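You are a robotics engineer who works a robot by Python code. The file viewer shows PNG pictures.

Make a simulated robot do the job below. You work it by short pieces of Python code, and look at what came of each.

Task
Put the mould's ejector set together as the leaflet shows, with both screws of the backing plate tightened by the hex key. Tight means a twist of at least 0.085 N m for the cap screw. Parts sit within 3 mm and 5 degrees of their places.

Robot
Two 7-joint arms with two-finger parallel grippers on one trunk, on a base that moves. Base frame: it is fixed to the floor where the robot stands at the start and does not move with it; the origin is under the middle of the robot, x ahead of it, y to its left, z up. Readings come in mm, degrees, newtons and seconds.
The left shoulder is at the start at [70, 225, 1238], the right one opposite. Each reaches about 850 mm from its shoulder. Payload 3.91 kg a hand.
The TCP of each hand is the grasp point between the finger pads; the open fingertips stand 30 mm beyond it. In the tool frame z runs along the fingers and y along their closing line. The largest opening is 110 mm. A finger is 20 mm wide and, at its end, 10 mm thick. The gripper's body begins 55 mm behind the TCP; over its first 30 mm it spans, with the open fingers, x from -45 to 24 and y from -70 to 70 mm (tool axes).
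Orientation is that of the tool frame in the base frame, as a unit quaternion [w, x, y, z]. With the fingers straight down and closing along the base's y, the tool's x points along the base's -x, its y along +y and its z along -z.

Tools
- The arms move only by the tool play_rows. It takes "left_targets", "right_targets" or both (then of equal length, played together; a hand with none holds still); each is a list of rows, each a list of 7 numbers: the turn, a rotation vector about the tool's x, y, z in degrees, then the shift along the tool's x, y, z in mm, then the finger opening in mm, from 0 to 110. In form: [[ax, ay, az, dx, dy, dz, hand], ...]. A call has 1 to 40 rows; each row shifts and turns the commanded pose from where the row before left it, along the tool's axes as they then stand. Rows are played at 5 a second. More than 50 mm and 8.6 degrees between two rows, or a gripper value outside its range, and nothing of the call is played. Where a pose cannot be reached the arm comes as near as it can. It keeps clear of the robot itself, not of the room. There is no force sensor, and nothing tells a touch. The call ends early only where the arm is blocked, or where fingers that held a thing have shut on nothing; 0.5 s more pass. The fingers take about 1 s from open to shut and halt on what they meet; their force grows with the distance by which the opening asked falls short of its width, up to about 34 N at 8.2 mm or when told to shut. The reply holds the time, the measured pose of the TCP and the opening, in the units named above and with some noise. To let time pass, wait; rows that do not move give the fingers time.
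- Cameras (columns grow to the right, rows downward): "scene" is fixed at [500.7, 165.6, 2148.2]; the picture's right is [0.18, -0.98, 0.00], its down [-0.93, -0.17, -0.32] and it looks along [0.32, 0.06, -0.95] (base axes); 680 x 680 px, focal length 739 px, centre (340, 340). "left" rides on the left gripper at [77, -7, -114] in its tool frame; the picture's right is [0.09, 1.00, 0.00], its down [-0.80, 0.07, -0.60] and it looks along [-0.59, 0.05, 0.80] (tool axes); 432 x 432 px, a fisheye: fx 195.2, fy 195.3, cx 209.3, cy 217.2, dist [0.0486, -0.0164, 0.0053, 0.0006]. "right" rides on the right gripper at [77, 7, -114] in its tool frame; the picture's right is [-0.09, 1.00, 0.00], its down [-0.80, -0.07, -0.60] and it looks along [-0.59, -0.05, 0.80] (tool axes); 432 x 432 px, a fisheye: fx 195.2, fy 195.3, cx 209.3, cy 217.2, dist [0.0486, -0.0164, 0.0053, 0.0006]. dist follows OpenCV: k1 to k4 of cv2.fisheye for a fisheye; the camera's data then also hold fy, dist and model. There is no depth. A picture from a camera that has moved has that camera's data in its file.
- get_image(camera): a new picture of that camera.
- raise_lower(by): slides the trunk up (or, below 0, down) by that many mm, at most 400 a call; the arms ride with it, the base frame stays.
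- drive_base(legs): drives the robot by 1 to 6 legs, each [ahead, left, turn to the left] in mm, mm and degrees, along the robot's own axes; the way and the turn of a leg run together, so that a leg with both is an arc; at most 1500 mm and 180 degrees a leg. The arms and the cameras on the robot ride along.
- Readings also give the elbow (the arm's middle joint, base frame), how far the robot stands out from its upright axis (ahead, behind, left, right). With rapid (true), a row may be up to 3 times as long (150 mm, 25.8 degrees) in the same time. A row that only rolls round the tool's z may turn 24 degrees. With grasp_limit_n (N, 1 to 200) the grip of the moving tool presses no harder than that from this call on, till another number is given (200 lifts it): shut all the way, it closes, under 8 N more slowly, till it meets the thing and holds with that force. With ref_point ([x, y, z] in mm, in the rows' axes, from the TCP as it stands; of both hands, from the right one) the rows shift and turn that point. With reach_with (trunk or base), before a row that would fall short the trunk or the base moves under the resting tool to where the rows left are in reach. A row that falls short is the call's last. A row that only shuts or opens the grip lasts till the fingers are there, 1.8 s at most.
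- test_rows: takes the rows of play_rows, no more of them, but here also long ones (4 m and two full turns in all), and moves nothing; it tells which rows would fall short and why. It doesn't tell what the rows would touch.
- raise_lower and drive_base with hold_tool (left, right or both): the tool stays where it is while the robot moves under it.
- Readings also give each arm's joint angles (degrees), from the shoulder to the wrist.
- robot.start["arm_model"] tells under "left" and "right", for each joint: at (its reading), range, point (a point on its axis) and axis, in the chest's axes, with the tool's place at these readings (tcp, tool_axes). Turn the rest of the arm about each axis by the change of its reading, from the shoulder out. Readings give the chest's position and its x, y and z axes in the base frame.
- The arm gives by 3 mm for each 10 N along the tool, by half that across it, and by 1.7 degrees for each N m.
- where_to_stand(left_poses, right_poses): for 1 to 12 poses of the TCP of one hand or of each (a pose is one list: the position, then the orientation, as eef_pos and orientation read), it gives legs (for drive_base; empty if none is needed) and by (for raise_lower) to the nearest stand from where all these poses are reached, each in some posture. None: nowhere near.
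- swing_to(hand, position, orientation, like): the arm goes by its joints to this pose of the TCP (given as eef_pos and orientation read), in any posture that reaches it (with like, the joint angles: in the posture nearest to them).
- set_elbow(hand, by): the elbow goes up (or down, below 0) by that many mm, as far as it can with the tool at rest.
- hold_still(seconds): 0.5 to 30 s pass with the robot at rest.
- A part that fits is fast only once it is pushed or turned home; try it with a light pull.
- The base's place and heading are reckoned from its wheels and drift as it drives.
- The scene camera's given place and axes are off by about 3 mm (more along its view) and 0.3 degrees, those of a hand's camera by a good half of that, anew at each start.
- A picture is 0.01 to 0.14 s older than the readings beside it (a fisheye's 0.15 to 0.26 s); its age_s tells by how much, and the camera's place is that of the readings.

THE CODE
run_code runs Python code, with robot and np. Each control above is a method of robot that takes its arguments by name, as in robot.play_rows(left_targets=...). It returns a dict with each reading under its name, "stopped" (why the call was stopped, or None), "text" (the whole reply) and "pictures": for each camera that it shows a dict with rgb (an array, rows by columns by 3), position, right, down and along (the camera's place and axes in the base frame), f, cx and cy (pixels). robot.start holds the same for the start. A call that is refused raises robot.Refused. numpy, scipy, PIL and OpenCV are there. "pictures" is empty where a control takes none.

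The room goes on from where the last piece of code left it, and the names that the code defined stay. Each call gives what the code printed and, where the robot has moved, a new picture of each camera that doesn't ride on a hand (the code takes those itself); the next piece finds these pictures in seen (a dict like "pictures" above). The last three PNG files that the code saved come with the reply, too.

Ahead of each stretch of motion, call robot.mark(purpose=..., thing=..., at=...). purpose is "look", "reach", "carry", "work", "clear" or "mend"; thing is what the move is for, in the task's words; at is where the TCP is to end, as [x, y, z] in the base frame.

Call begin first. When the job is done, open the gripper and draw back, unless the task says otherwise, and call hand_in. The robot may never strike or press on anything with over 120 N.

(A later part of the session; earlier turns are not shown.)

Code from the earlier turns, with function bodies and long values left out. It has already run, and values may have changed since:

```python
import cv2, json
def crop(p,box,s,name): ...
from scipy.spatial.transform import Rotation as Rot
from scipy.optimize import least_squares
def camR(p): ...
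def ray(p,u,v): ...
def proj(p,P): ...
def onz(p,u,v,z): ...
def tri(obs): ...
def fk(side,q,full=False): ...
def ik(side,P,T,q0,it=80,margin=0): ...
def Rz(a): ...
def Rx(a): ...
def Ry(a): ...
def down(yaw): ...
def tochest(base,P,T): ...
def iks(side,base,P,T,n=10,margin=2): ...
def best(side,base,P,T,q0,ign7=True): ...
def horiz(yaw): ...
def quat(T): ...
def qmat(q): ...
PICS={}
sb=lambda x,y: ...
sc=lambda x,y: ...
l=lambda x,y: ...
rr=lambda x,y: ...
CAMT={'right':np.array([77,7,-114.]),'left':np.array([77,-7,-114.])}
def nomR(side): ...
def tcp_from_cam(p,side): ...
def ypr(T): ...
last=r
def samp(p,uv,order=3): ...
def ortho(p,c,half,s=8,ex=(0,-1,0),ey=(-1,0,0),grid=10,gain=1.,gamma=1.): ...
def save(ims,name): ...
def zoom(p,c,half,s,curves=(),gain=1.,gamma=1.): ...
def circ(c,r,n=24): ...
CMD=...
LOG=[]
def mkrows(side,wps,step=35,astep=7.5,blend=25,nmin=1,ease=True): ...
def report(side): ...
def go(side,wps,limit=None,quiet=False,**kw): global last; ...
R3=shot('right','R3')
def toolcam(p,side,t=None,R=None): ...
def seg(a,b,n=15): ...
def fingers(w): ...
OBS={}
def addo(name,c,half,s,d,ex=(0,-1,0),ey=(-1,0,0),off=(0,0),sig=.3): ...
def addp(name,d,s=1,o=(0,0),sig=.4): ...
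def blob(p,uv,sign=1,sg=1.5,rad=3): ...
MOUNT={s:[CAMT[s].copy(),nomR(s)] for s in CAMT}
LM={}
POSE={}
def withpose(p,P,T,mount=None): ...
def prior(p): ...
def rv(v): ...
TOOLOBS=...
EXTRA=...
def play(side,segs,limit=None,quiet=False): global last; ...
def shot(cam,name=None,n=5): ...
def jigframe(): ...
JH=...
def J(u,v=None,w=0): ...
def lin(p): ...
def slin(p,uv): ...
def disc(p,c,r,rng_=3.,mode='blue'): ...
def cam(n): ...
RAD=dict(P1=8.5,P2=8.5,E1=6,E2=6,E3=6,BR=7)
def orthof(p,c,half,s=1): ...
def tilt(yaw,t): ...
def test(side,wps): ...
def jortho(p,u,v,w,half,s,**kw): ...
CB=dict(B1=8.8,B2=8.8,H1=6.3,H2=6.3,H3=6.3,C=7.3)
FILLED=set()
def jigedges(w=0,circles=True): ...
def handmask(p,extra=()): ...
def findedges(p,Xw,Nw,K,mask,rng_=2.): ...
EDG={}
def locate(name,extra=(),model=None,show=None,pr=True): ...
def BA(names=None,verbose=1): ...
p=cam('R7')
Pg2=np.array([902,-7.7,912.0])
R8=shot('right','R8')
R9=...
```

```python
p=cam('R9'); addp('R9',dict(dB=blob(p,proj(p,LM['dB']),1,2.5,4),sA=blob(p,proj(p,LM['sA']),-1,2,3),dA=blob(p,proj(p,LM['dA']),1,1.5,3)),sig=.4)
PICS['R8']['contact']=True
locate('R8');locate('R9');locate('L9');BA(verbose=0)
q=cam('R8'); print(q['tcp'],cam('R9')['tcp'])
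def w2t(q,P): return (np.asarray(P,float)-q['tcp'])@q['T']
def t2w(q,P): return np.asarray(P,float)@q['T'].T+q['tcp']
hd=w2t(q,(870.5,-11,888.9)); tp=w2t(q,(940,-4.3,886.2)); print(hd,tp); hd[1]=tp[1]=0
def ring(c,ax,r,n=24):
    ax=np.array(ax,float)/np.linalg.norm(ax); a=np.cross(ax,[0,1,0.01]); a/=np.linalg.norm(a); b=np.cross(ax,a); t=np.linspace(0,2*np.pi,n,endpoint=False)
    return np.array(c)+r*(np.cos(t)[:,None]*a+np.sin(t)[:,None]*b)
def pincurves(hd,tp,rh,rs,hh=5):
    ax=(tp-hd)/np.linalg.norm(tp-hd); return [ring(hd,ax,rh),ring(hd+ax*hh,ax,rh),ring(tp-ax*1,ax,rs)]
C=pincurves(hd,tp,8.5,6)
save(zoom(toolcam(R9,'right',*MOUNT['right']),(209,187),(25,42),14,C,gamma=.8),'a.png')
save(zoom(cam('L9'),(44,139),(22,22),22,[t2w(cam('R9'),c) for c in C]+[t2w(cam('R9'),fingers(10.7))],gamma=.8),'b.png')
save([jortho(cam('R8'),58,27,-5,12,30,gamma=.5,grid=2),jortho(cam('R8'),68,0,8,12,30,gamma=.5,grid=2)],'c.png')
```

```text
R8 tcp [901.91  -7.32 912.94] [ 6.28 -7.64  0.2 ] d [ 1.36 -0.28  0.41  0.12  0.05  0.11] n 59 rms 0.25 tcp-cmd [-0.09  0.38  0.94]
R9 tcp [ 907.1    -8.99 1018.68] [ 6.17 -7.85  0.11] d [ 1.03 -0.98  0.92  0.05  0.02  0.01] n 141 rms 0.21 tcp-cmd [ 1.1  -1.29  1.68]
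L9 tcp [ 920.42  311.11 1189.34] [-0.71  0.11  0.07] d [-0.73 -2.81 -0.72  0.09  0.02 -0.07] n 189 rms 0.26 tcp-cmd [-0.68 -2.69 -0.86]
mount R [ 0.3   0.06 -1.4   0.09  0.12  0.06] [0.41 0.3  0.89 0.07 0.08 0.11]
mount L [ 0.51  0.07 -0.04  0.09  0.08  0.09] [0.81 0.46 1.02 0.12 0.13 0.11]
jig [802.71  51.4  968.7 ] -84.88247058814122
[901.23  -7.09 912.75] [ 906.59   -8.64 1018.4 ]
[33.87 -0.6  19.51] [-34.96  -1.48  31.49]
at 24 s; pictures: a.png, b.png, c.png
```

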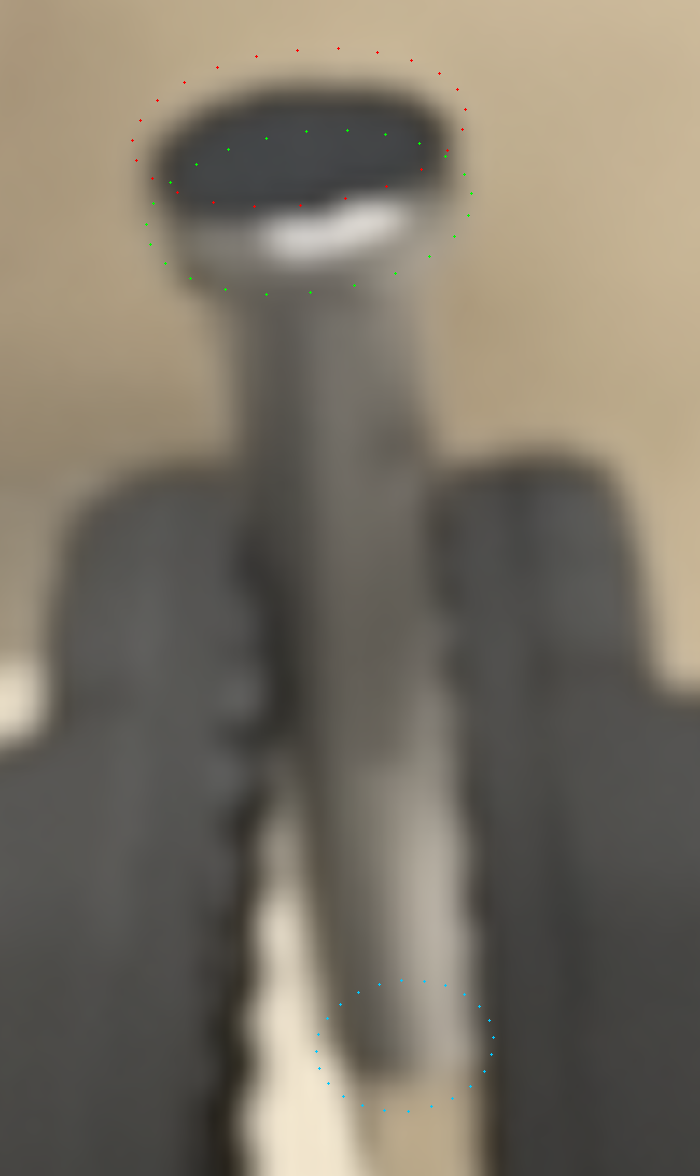

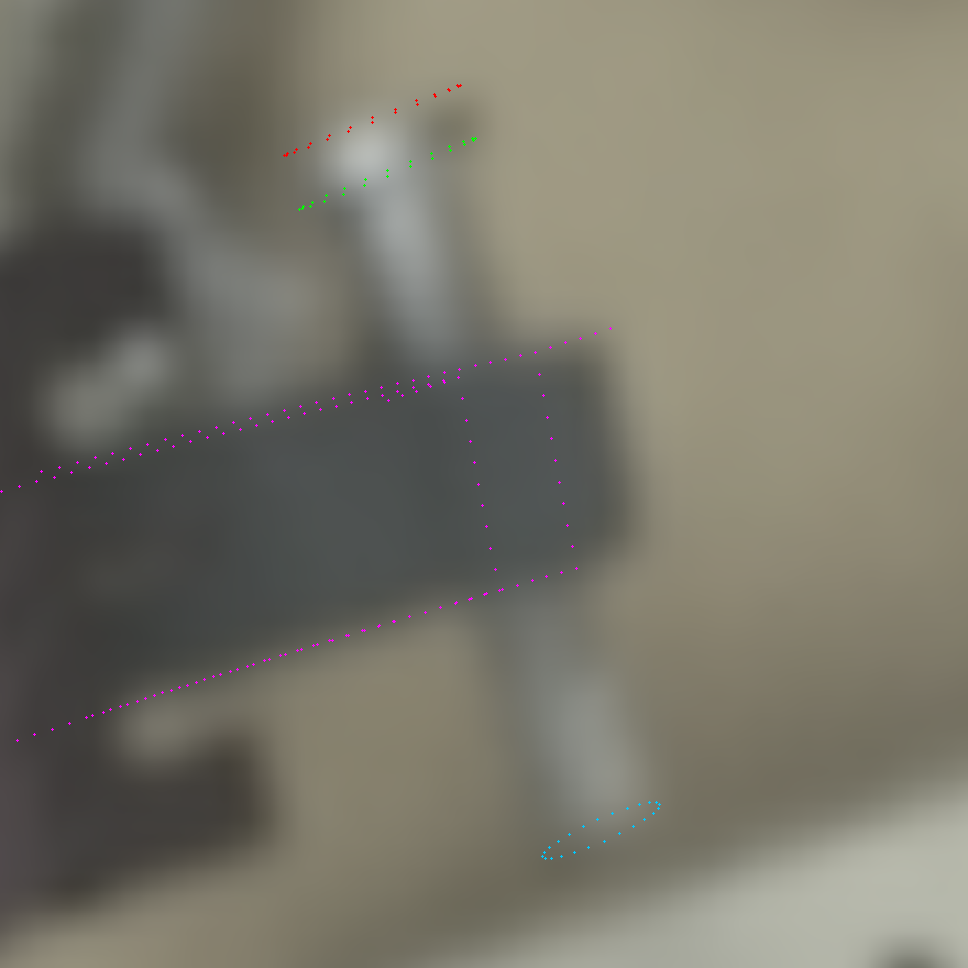

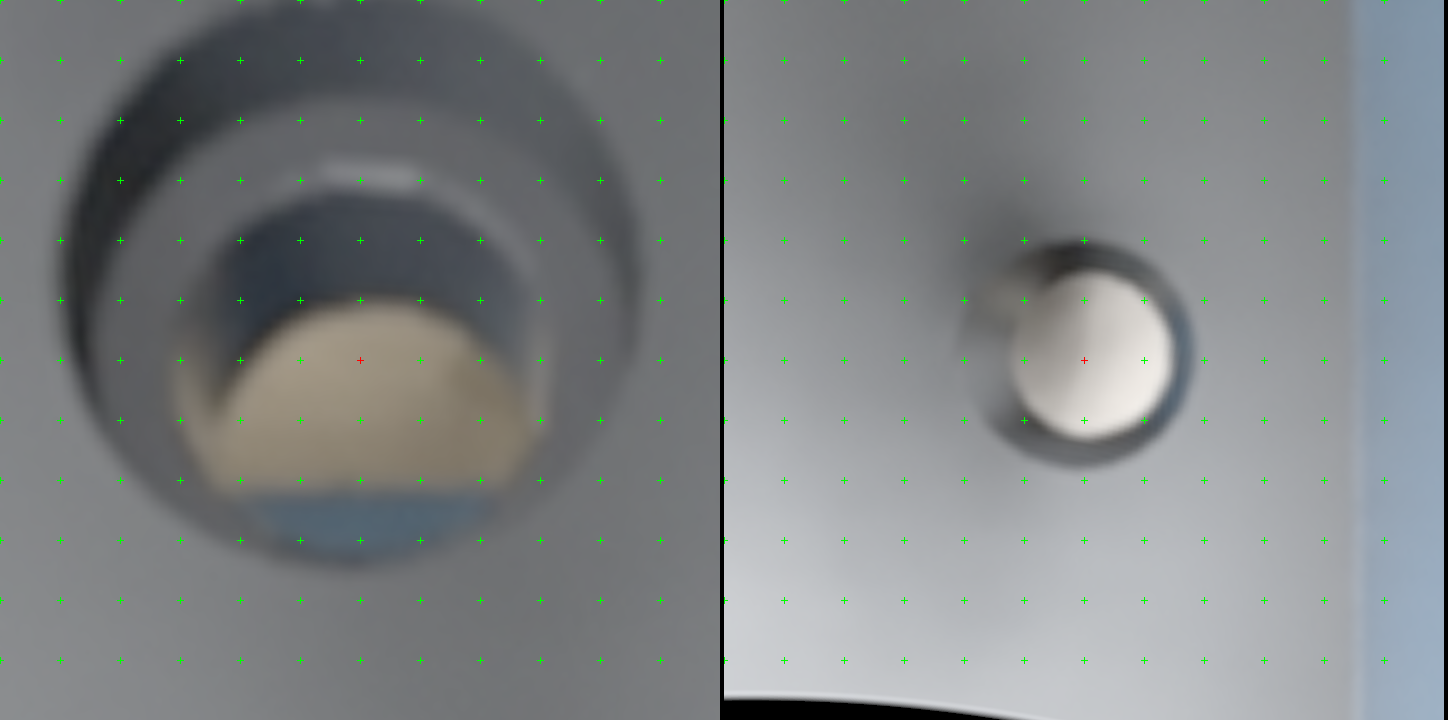

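```python
tp=np.array([-34,0,31.3]); hd=np.array([33,0,19.6])
Ti=tilt(82,80.1); h=J('B2'); Ph=h+[0,0,5]-Ti@tp; print(Ph)
W=[(Ph+[10,-8,28],Ti,None),(Ph,Ti,None)]
rows,_=mkrows('right',W,astep=7); print(len(rows),robot.test_rows(right_targets=rows)['text'])
robot.mark(purpose='mend',thing='first large pin, to its hole',at=Ph.tolist())
go('right',W,astep=7)
R10=shot('right','R10'); L10=shot('left','L10')
C=pincurves(hd,tp,8.5,6); ex=[np.vstack(pincurves(hd,tp,10,8))]
locate('R10',ex);locate('L10')
crop(R10,(0,0,432,432),2.5,'a.png')
q=cam('R10'); print('tip-hole',t2w(q,tp)-h)
save(zoom(q,(209,195),(45,48),11,[t2w(q,c) for c in C]+[circ(h,8.8)],gamma=.7),'b.png')
save(zoom(cam('L10'),proj(cam('L10'),h+[0,0,30]),25,20,[t2w(q,c) for c in C]+[circ(h,8.8)],gamma=.7),'c.png')
```

```text
[829.68 -40.28 945.58]
17 every row is in reach
!! stopped in row 17 (right hand): the arm was blocked; the commanded pose is now the measured one {'stopped in row 17 (right hand)': 'the arm was blocked; the commanded pose is now the measured one'}
right cmd [829.68 -40.28 945.58] [ 82.  -80.1  -0. ] meas [853.5, -51.3, 983.2] [116.09 -82.58 -37.36] w 10.7 j [77.8, 81.0, -119.0, 111.7, 10.2, 47.7, 53.7] chest 1237.0 t 28.5
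R10 tcp [844.41 -53.77 969.9 ] [102.72 -82.07 -22.9 ] d [-1.22 -6.48 -0.5  -0.02 -0.02  0.02] n 33 rms 0.44 tcp-cmd [ 14.74 -13.48  24.32]
L10 tcp [ 919.72  309.77 1187.44] [-0.7   0.08  0.19] d [-0.01 -2.57 -3.57  0.13 -0.03 -0.03] n 182 rms 0.28 tcp-cmd [-1.38 -4.03 -2.76]
tip-hole [ 14.19 -14.69  30.9 ]
at 28 s; pictures: scene, a.png, b.png, c.png
```

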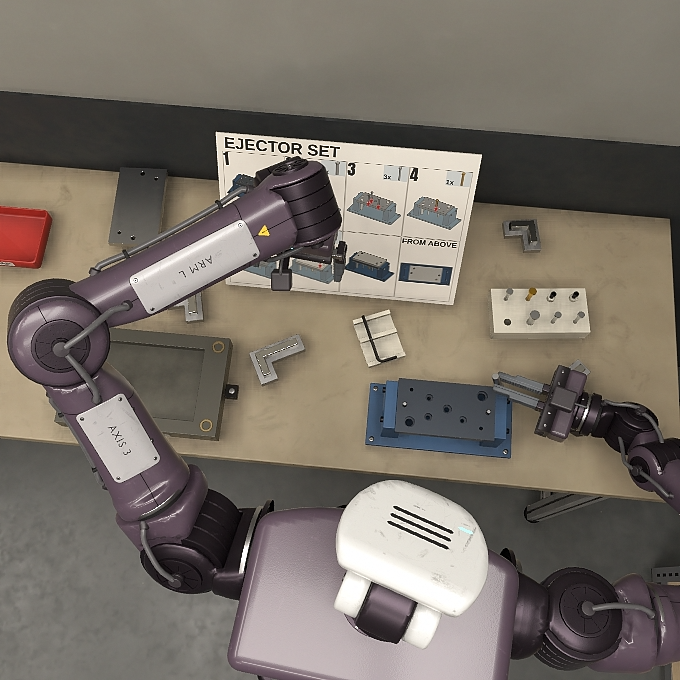

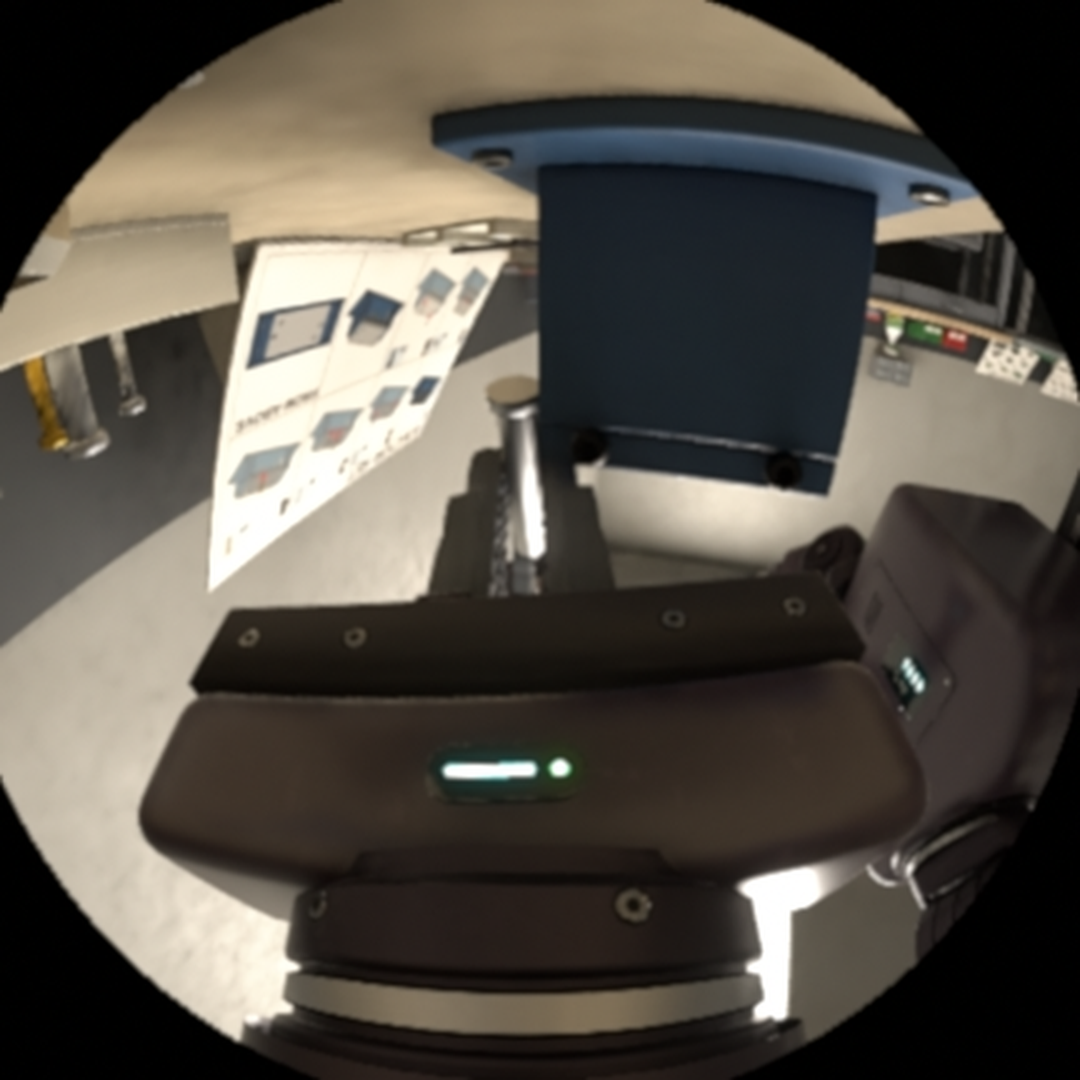

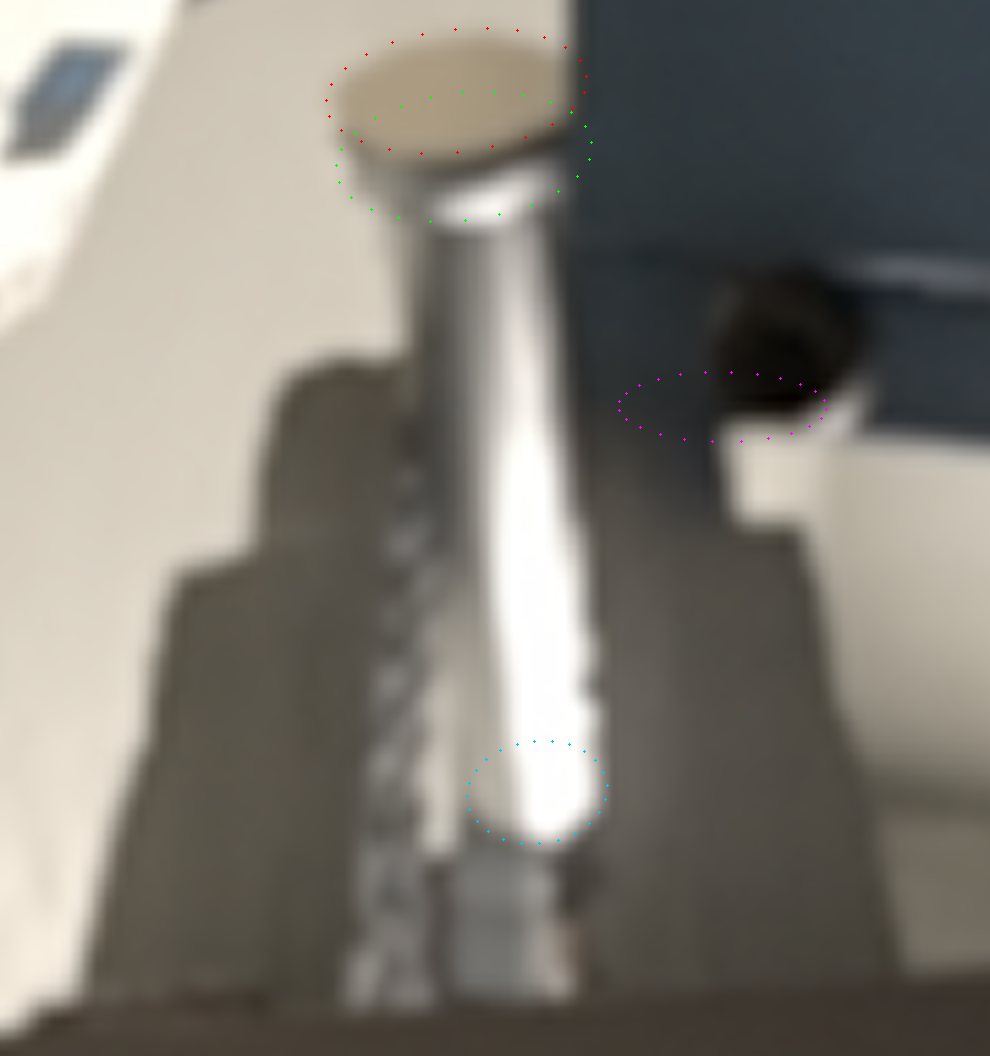

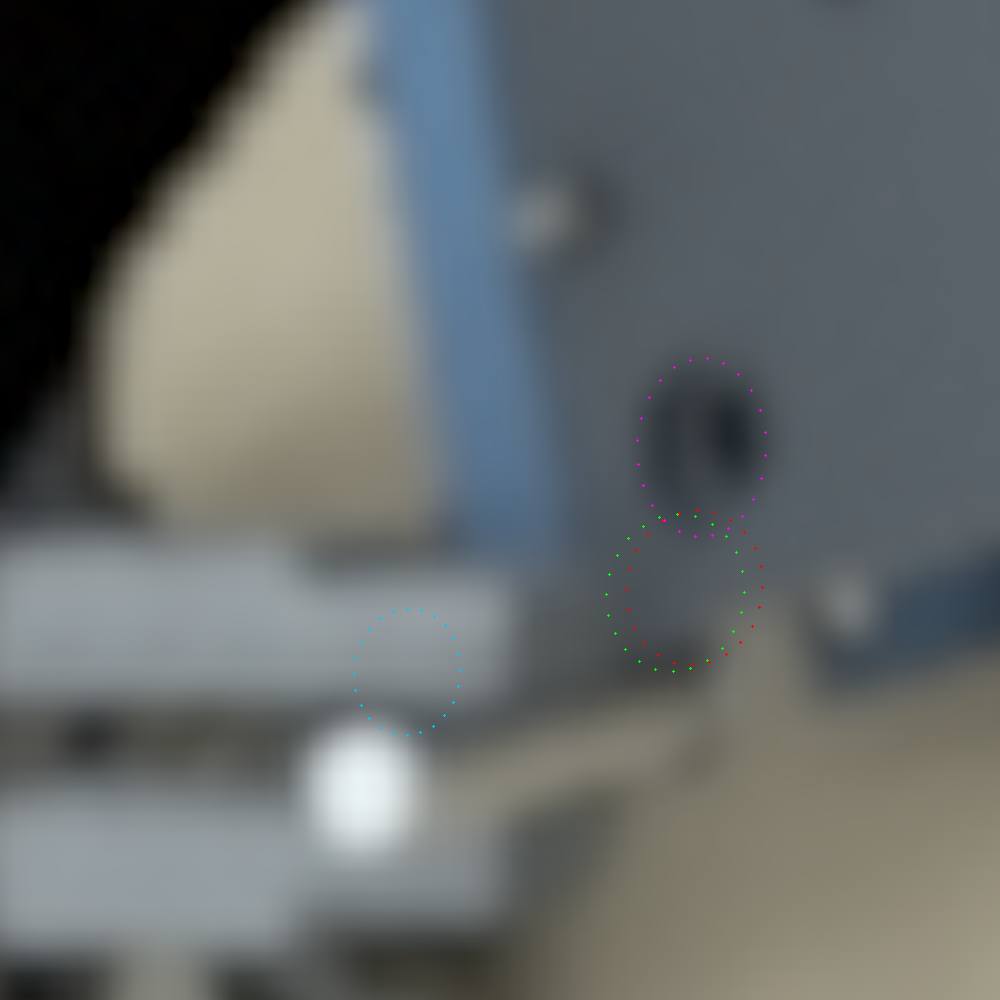

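```python
print(last['text'])
for n in ('R10','L10'): OBS.pop(n,None);EDG.pop(n,None);POSE.pop(n,None)
R11=shot('right','R11'); R11['contact']=True; L11=shot('left','L11'); S11=shot('scene','S11')
P,T=tcp_from_cam(R11,'right'); print(P,T,tcp_from_cam(R10,'right')[0]); print(tcp_from_cam(L11,'left')[0])
q=cam('R11'); c,R=jigframe()
tojig=lambda P:(np.asarray(P,float)-jigframe()[0])@jigframe()[1]
for nm,X in [('head',hd),('mid',(hd+tp)/2),('tip',tp),('f1',(10,15,30)),('f2',(10,20,0)),('cam',CAMT['right'])]: print(nm,t2w(q,X),tojig(t2w(q,X)))
X,_,_=jigedges(); 
save(zoom(q,(216,150),(200,150),3.5,[c+X@R.T,np.array(list(LM.values()))]),'a.png')
save(zoom(cam('S11'),(520,400),(80,60),9,[c+X@R.T,t2w(q,np.vstack(pincurves(hd,tp,8.5,6)))]),'b.png')
save([zoom(toolcam(p,'right',*MOUNT['right']),(209,187),(25,42),12,pincurves(hd,tp,8.5,6),gamma=.8) for p in (R9,R11)],'c.png')
```

```text
clock: 28.5
left_eef_pos: [920.7, 311.3, 1191.0]
left_orientation: [-0.001, 0.006, 1.0, 0.001]
left_grip_width: 109.8
left_joint angles: [144.1, 31.6, -124.8, 97.5, -83.9, 43.2, 144.1]
left_elbow: [679.8, 494.6, 1447.3]
right_eef_pos: [853.5, -51.3, 983.2]
right_orientation: [0.535, -0.492, 0.556, 0.403]
right_grip_width: 10.7
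right_joint angles: [77.8, 81.0, -119.0, 111.7, 10.2, 47.7, 53.7]
right_elbow: [568.6, -393.7, 1214.7]
right joints allow a turn about the tool's z of: [120.0, -230.0]
trunk travel left (down, up): [-735.0, 205.0]
robot x, y, heading: [442.6, 128.7, -0.7]
stands out: [528.0, 265.0, 445.0, 589.0]
chest position: [446.1, 126.7, 1237.0]
chest axes: [[0.9999, -0.0111, -0.0039], [0.0111, 0.9999, 0.0012], [0.0039, -0.0012, 1.0]]
stopped in row 17 (right hand): the arm was blocked; the commanded pose is now the measured one
[853.73 -50.27 982.42] [[ 0.06 -0.98  0.2 ]
 [-0.12  0.19  0.97]
 [-0.99 -0.08 -0.1 ]] [853.73 -50.27 982.42]
[ 917.38  311.94 1191.84]
head [859.4  -35.54 948.06] [ 91.65  48.71 -20.63]
mid [858.64 -25.92 980.67] [82.   48.81 11.98]
tip [ 857.88  -16.31 1013.28] [72.36 48.9  44.59]
f1 [845.47 -19.85 968.6 ] [74.78 36.23 -0.09]
f2 [834.62 -48.14 971.31] [101.98  22.9    2.61]
cam [ 828.55 -169.55  917.7 ] [222.38   6.02 -51.  ]
at 28 s; pictures: a.png, b.png, c.png
```

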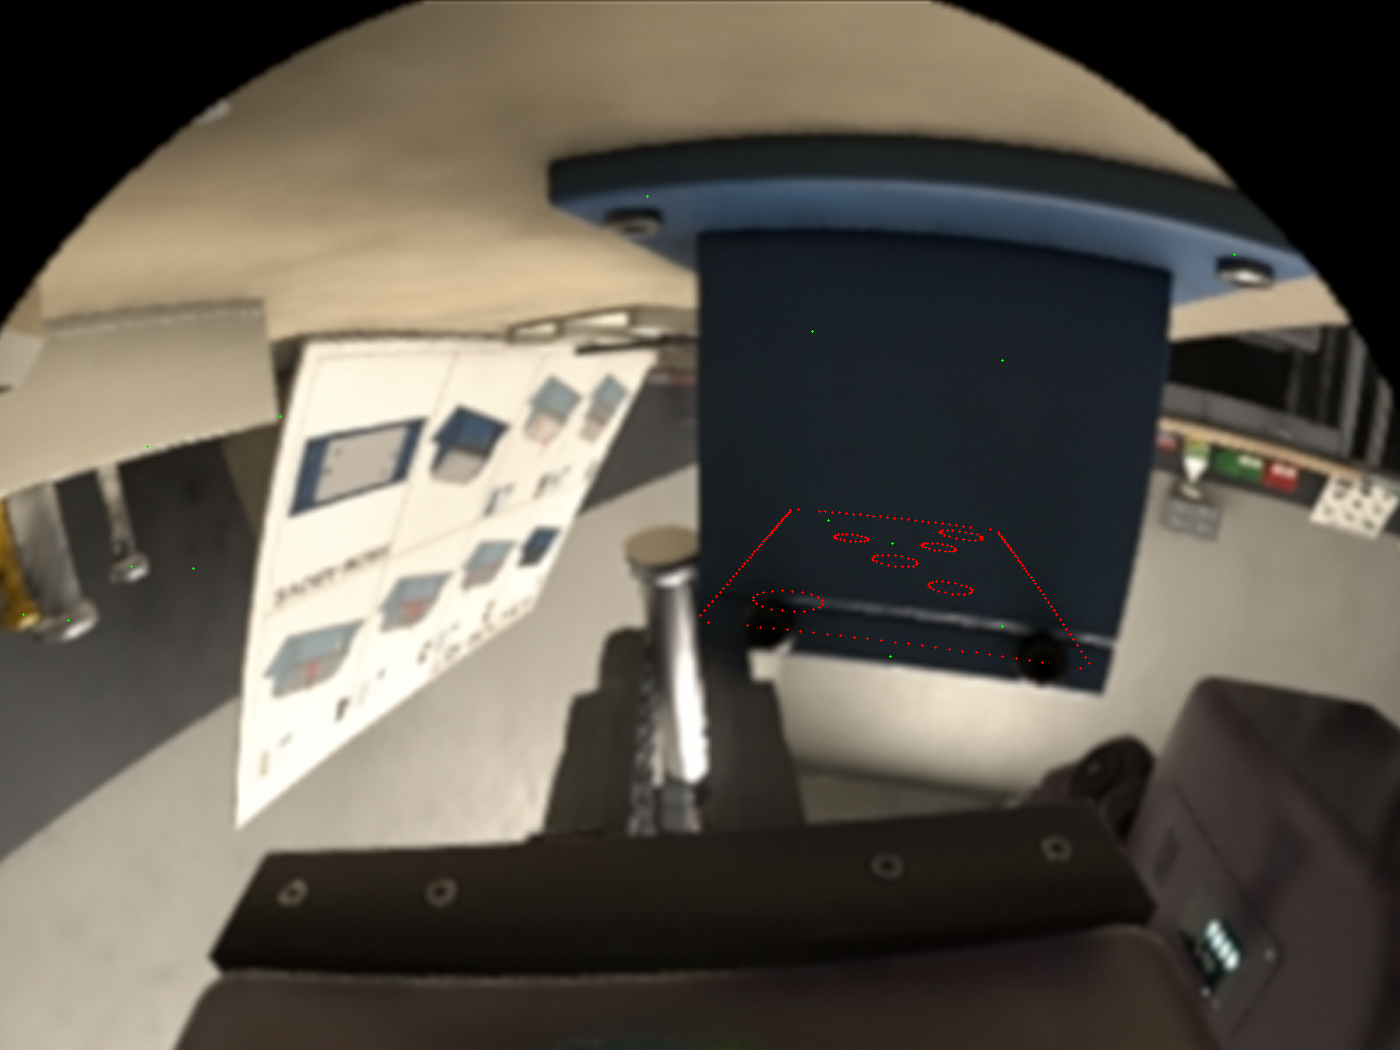

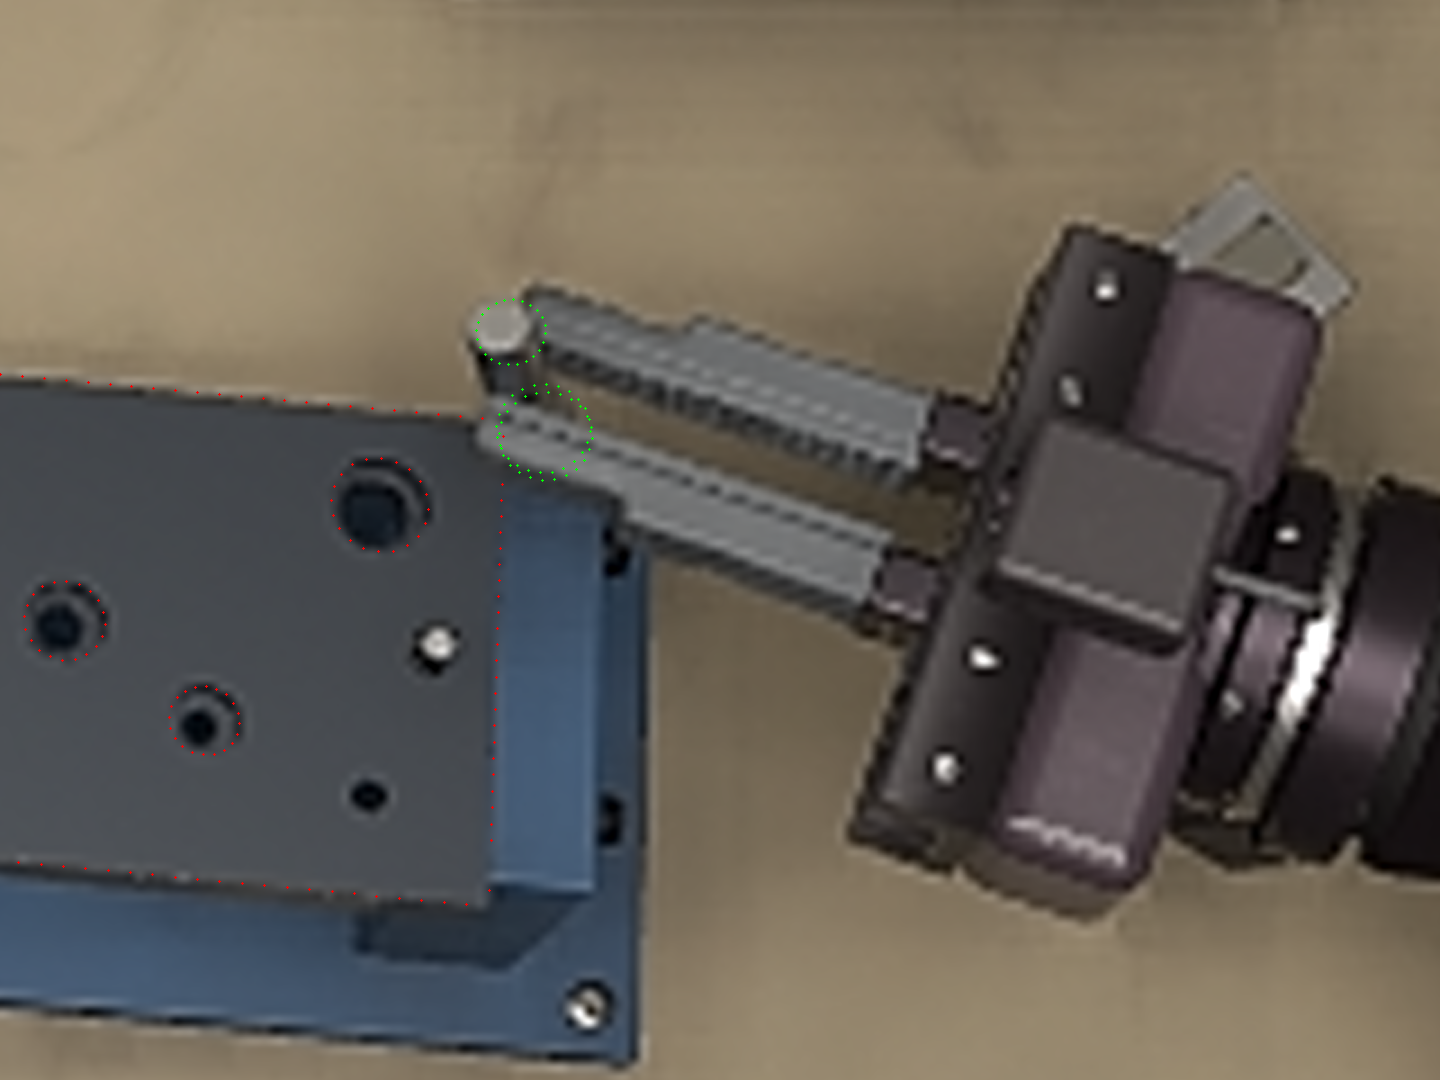

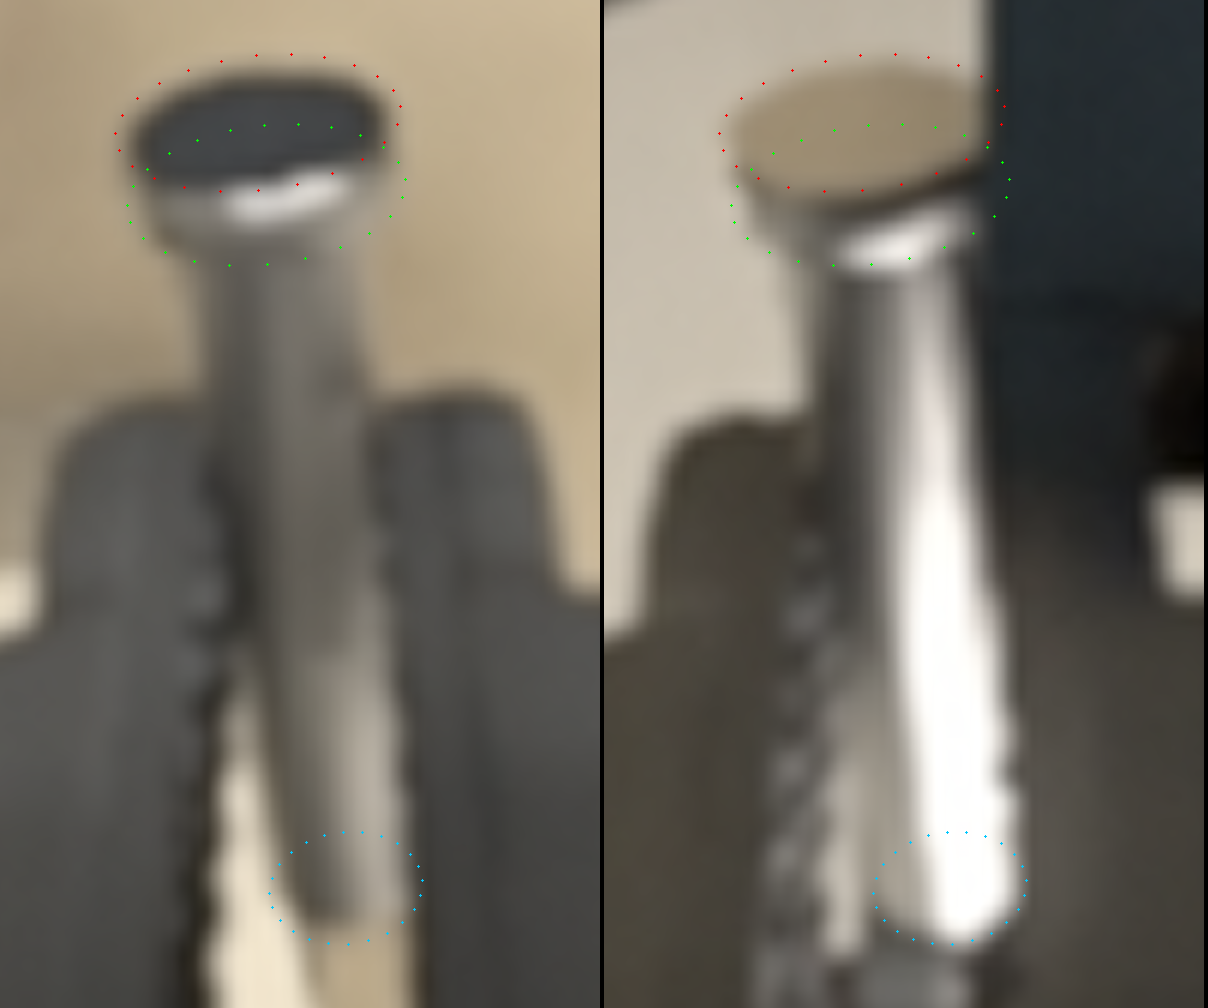

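```python
def boxpts(xr,yr,zr,d=6):
    ax=[np.linspace(a,b,max(2,int(abs(b-a)/d)+1)) for a,b in (xr,yr,zr)]; G=np.stack(np.meshgrid(*ax,indexing='ij'),-1); m=np.ones(G.shape[:3],bool); m[1:-1,1:-1,1:-1]=False; return G[m]
def handpts(side,w):
    d={'fing':np.vstack([boxpts((-10,10),(s*w/2,s*(w/2+10)),(-55,30),4) for s in (-1,1)]+[boxpts((-10,10),(s*w/2,s*(w/2+14)),(-55,1),4) for s in (-1,1)])}
    d['body']=np.vstack([boxpts((-24,24),(-70,70),(-115,-55)),boxpts((-45,-24),(-18,18),(-100,-60)),boxpts((-42,42),(-42,42),(-220,-115),10)])
    y=CAMT[side][1]; d['cam']=boxpts((40,103),(y-15,y+15),(-143,-105)); return d
OBST={}
def setob(n,c,yaw,half): OBST[n]=(np.array(c,float),Rz(yaw),np.array(half,float))
setob('table',(1000,200,830),5,(320,900,50.3))
setob('jig',J(0,0,-44),-84.9,(80,45,44)); setob('supp',J(0,0,-45),-84.9,(103,39,44))
for k in ('dA','dB'): setob(k,J(k,4),0,(3.6,3.6,4))
setob('rack',(1026,-94,897),-79,(85,43,17))
for k in ('P2','E1','E2','E3','BR','S1','S2'): setob(k,LM[k]-[0,0,15],-79,(RAD.get(k,5),RAD.get(k,5),15))
setob('Zins',(897,-170,893),0,(55,35,13)); setob('keyrest',(937,173,889),28,(43,33,10))
setob('Lins',(870,345,893),30,(35,50,13));setob('mould',(770,570,900),5,(95,155,25));setob('ins2',(955,590,893),5,(45,85,13))
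OBST['leaf']=(np.array([1087,271,1010.]),Rz(5)@Ry(30),np.array([4,215,152.]))
def sdist(P,ob):
    d=np.abs((P-ob[0])@ob[1])-ob[2]; return np.linalg.norm(np.maximum(d,0),axis=1)+np.minimum(d.max(1),0)
def check(side,rows,held=None,w=None,start=None,thr=12,skip=()):
    P,T=(CMD[side] if start is None else start)[:2]; out={}
    for i,rw in enumerate(rows):
        H=handpts(side,rw[6] if w is None else w)
        if held is not None: H['held']=held
        for f in (.34,.67,1):
            Pn=P+T@np.array(rw[3:6])*f; Tn=T@rv(np.array(rw[:3])*f)
            for hn,X in H.items():
                Xw=X@Tn.T+Pn
                for on,ob in OBST.items():
                    if on in skip or np.linalg.norm(ob[0]-Pn)>np.linalg.norm(ob[2])+260: continue
                    d=sdist(Xw,ob).min()
                    if d<out.get((hn,on),(thr,))[0]: out[(hn,on)]=(round(float(d),1),i)
        P,T=Pn,Tn
    print('rows',len(rows),'clearance',out,'end',P); return out
def build(side,segs):
    keep=CMD[side]; rows=[]
    for sg in segs:
        if np.isscalar(sg): rows.append([0,0,0,0,0,0,float(sg)]); CMD[side]=[CMD[side][0],CMD[side][1],float(sg)]
        elif isinstance(sg[0],str):
            for rw in sg[1]:
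                P,T,g=CMD[side]; rw=[float(v) for v in rw]; rows.append(rw); CMD[side]=[P+T@rw[3:6],T@rv(rw[:3]),rw[6]]
        else: rw,end=mkrows(side,sg[0],**sg[1]); rows+=rw; CMD[side]=end
    end=CMD[side]; CMD[side]=keep; return rows,end
def run(side,plan,limit=None,**kw):
    global last
    rows,end=plan; a={side+'_targets':rows}; a.update(kw)
    if limit: a['grasp_limit_n']=limit
    r=robot.play_rows(**a); CMD[side]=end; last=r; LOG.append((side,[np.copy(e) for e in end],{k:v for k,v in r.items() if k!='pictures'}))
    extra=[k for k in r if k not in robot.start]
    if r['stopped'] or extra: print('!!',r['stopped'],{k:r[k] for k in extra})
    report(side); return r
def report(side):
    d=np.degrees(Rot.from_matrix(qmat(last[side+'_orientation'])@CMD[side][1].T).as_rotvec())
    print(side,'cmd',CMD[side][0],'meas-cmd',last[side+'_eef_pos']-CMD[side][0],d,'w',last[side+'_grip_width'],'j',last[side+'_joint angles'],'chest',last['chest position'][2],'t',last['clock'])
def roll(a,g,mx=23):
    n=int(np.ceil(abs(a)/mx))+1; w=np.ones(n); w[0]=w[-1]=.5; return ('rows',[[0,0,a*x/w.sum(),0,0,0,g] for x in w])
def pinpts(hd,tp,rh,rs):
    ax=tp-hd; return np.vstack(pincurves(hd,tp,rh,rs)+[ring(hd+ax*f,ax,rs,12) for f in np.linspace(.1,1,12)])
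CMD['right']=[*prior(R11),0.]
Ti=tilt(82,80.1)@Rz(180); h=J('B2'); Ph=h+[0,0,6]-Ti@tp; print(Ph,'pin dir',Ti@(tp-hd)/np.linalg.norm(tp-hd),'cam',Ph+Ti@CAMT['right'])
P=CMD['right'][0]
plan=build('right',[([(P+[6,-4,14],None,None),(P+[5,-4,55],None,None)],dict(step=25)),roll(-172,0),([(Ph+[0,0,16],Ti,None),(Ph,Ti,None)],dict(step=15))])
check('right',plan[0],pinpts(hd,tp,8.5,6),w=10.7); print(robot.test_rows(right_targets=plan[0])['text']); print(np.array(plan[0]))
```

```text
[ 831.3   -28.71 1013.57] pin dir [ 0.  0. -1.] cam [ 824.45 -127.78 1109.02]
rows 18 clearance {('fing', 'jig'): (2.7, 0), ('fing', 'supp'): (3.7, 0), ('cam', 'Zins'): (-6.9, 0), ('held', 'jig'): (3.3, 0), ('held', 'supp'): (2.4, 0)} end [ 831.3   -28.71 1013.57]
every row is in reach
[[ -0.    -0.    -0.    -7.86  -4.62  -2.48   0.  ]
 [  0.     0.     0.   -17.74  -3.83  -3.04   0.  ]
 [  0.     0.     0.   -18.78  -1.05  -2.05   0.  ]
 [  0.     0.     0.    -9.39  -0.52  -1.02   0.  ]
 [  0.     0.   -10.75   0.     0.     0.     0.  ]
 [  0.     0.   -21.5    0.     0.     0.     0.  ]
 [  0.     0.   -21.5    0.     0.     0.     0.  ]
 [  0.     0.   -21.5    0.     0.     0.     0.  ]
 [  0.     0.   -21.5    0.     0.     0.     0.  ]
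 [  0.     0.   -21.5    0.     0.     0.     0.  ]
 [  0.     0.   -21.5    0.     0.     0.     0.  ]
 [  0.     0.   -21.5    0.     0.     0.     0.  ]
 [  0.     0.   -10.75   0.     0.     0.     0.  ]
 [  0.59  -0.72  -0.69  -1.42  -5.58   3.68   0.  ]
 [  1.19  -1.44  -1.38  -2.61 -11.11   7.52   0.  ]
 [  1.19  -1.44  -1.38  -2.47 -10.69   7.64   0.  ]
 [  0.39  -0.47  -0.46  -9.27  -3.83   4.32   0.  ]
 [  0.     0.     0.    -6.73  -0.     1.17   0.  ]]
at 28 s; pictures: scene
```

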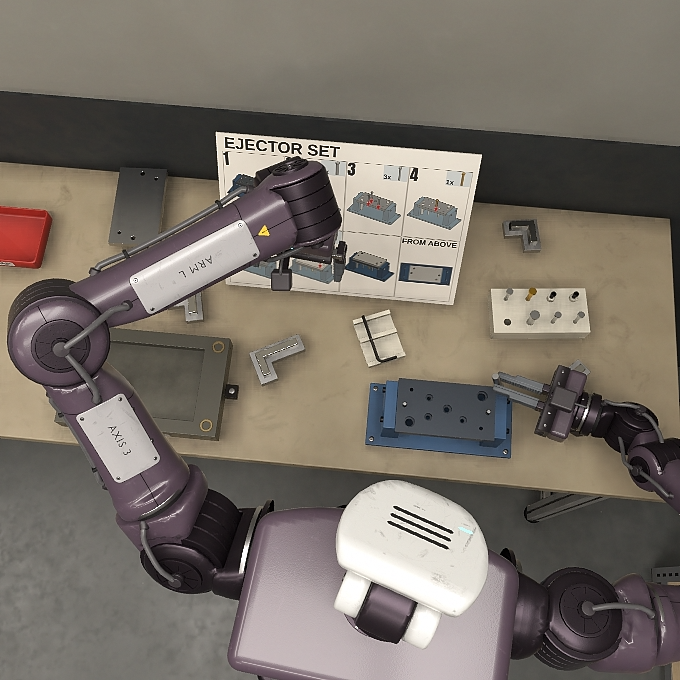

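```python
robot.mark(purpose='mend',thing='first large pin, to its hole',at=Ph.tolist())
run('right',plan)
R12=shot('right','R12'); R12['contact']=True; L12=shot('left','L12'); S12=shot('scene','S12')
C=pincurves(hd,tp,8.5,6); ex=[np.vstack(pincurves(hd,tp,10,8))]
locate('R12',ex);locate('L12')
q=cam('R12'); print('tip-hole',t2w(q,tp)-h, 'dir',q['T']@(tp-hd)/np.linalg.norm(tp-hd))
c,R=jigframe(); X=jigedges()[0]
save(zoom(q,(230,185),(75,55),9,[t2w(q,c_) for c_ in C]+[c+X@R.T],gamma=.7),'a.png')
save(zoom(cam('L12'),proj(cam('L12'),h+[0,0,30]),25,20,[t2w(q,c_) for c_ in C]+[circ(h,8.8)],gamma=.7),'b.png')
save(zoom(cam('S12'),proj(cam('S12'),h+[0,0,30]),25,20,[t2w(q,c_) for c_ in C]+[c+X@R.T],gamma=.7),'c.png')
```

```text
right cmd [ 831.3   -28.71 1013.57] meas-cmd [1.9  4.41 2.63] [0.24 0.79 0.74] w 10.7 j [88.7, 84.4, -122.0, 119.9, -2.4, 44.5, -123.6] chest 1240.5 t 33.0
R12 tcp [ 833.09  -26.05 1015.65] [-101.66   80.12   -4.39] d [ 0.82 -1.28 -0.25 -0.07  0.   -0.07] n 119 rms 0.17 tcp-cmd [1.79 2.66 2.08]
L12 tcp [ 920.73  310.35 1189.16] [-0.72  0.09  0.1 ] d [-0.12 -2.51 -1.09  0.07 -0.04 -0.03] n 178 rms 0.28 tcp-cmd [-0.37 -3.45 -1.04]
tip-hole [1.   2.79 8.1 ] dir [-0.01  0.   -1.  ]
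at 33 s; pictures: scene, a.png, b.png, c.png
```

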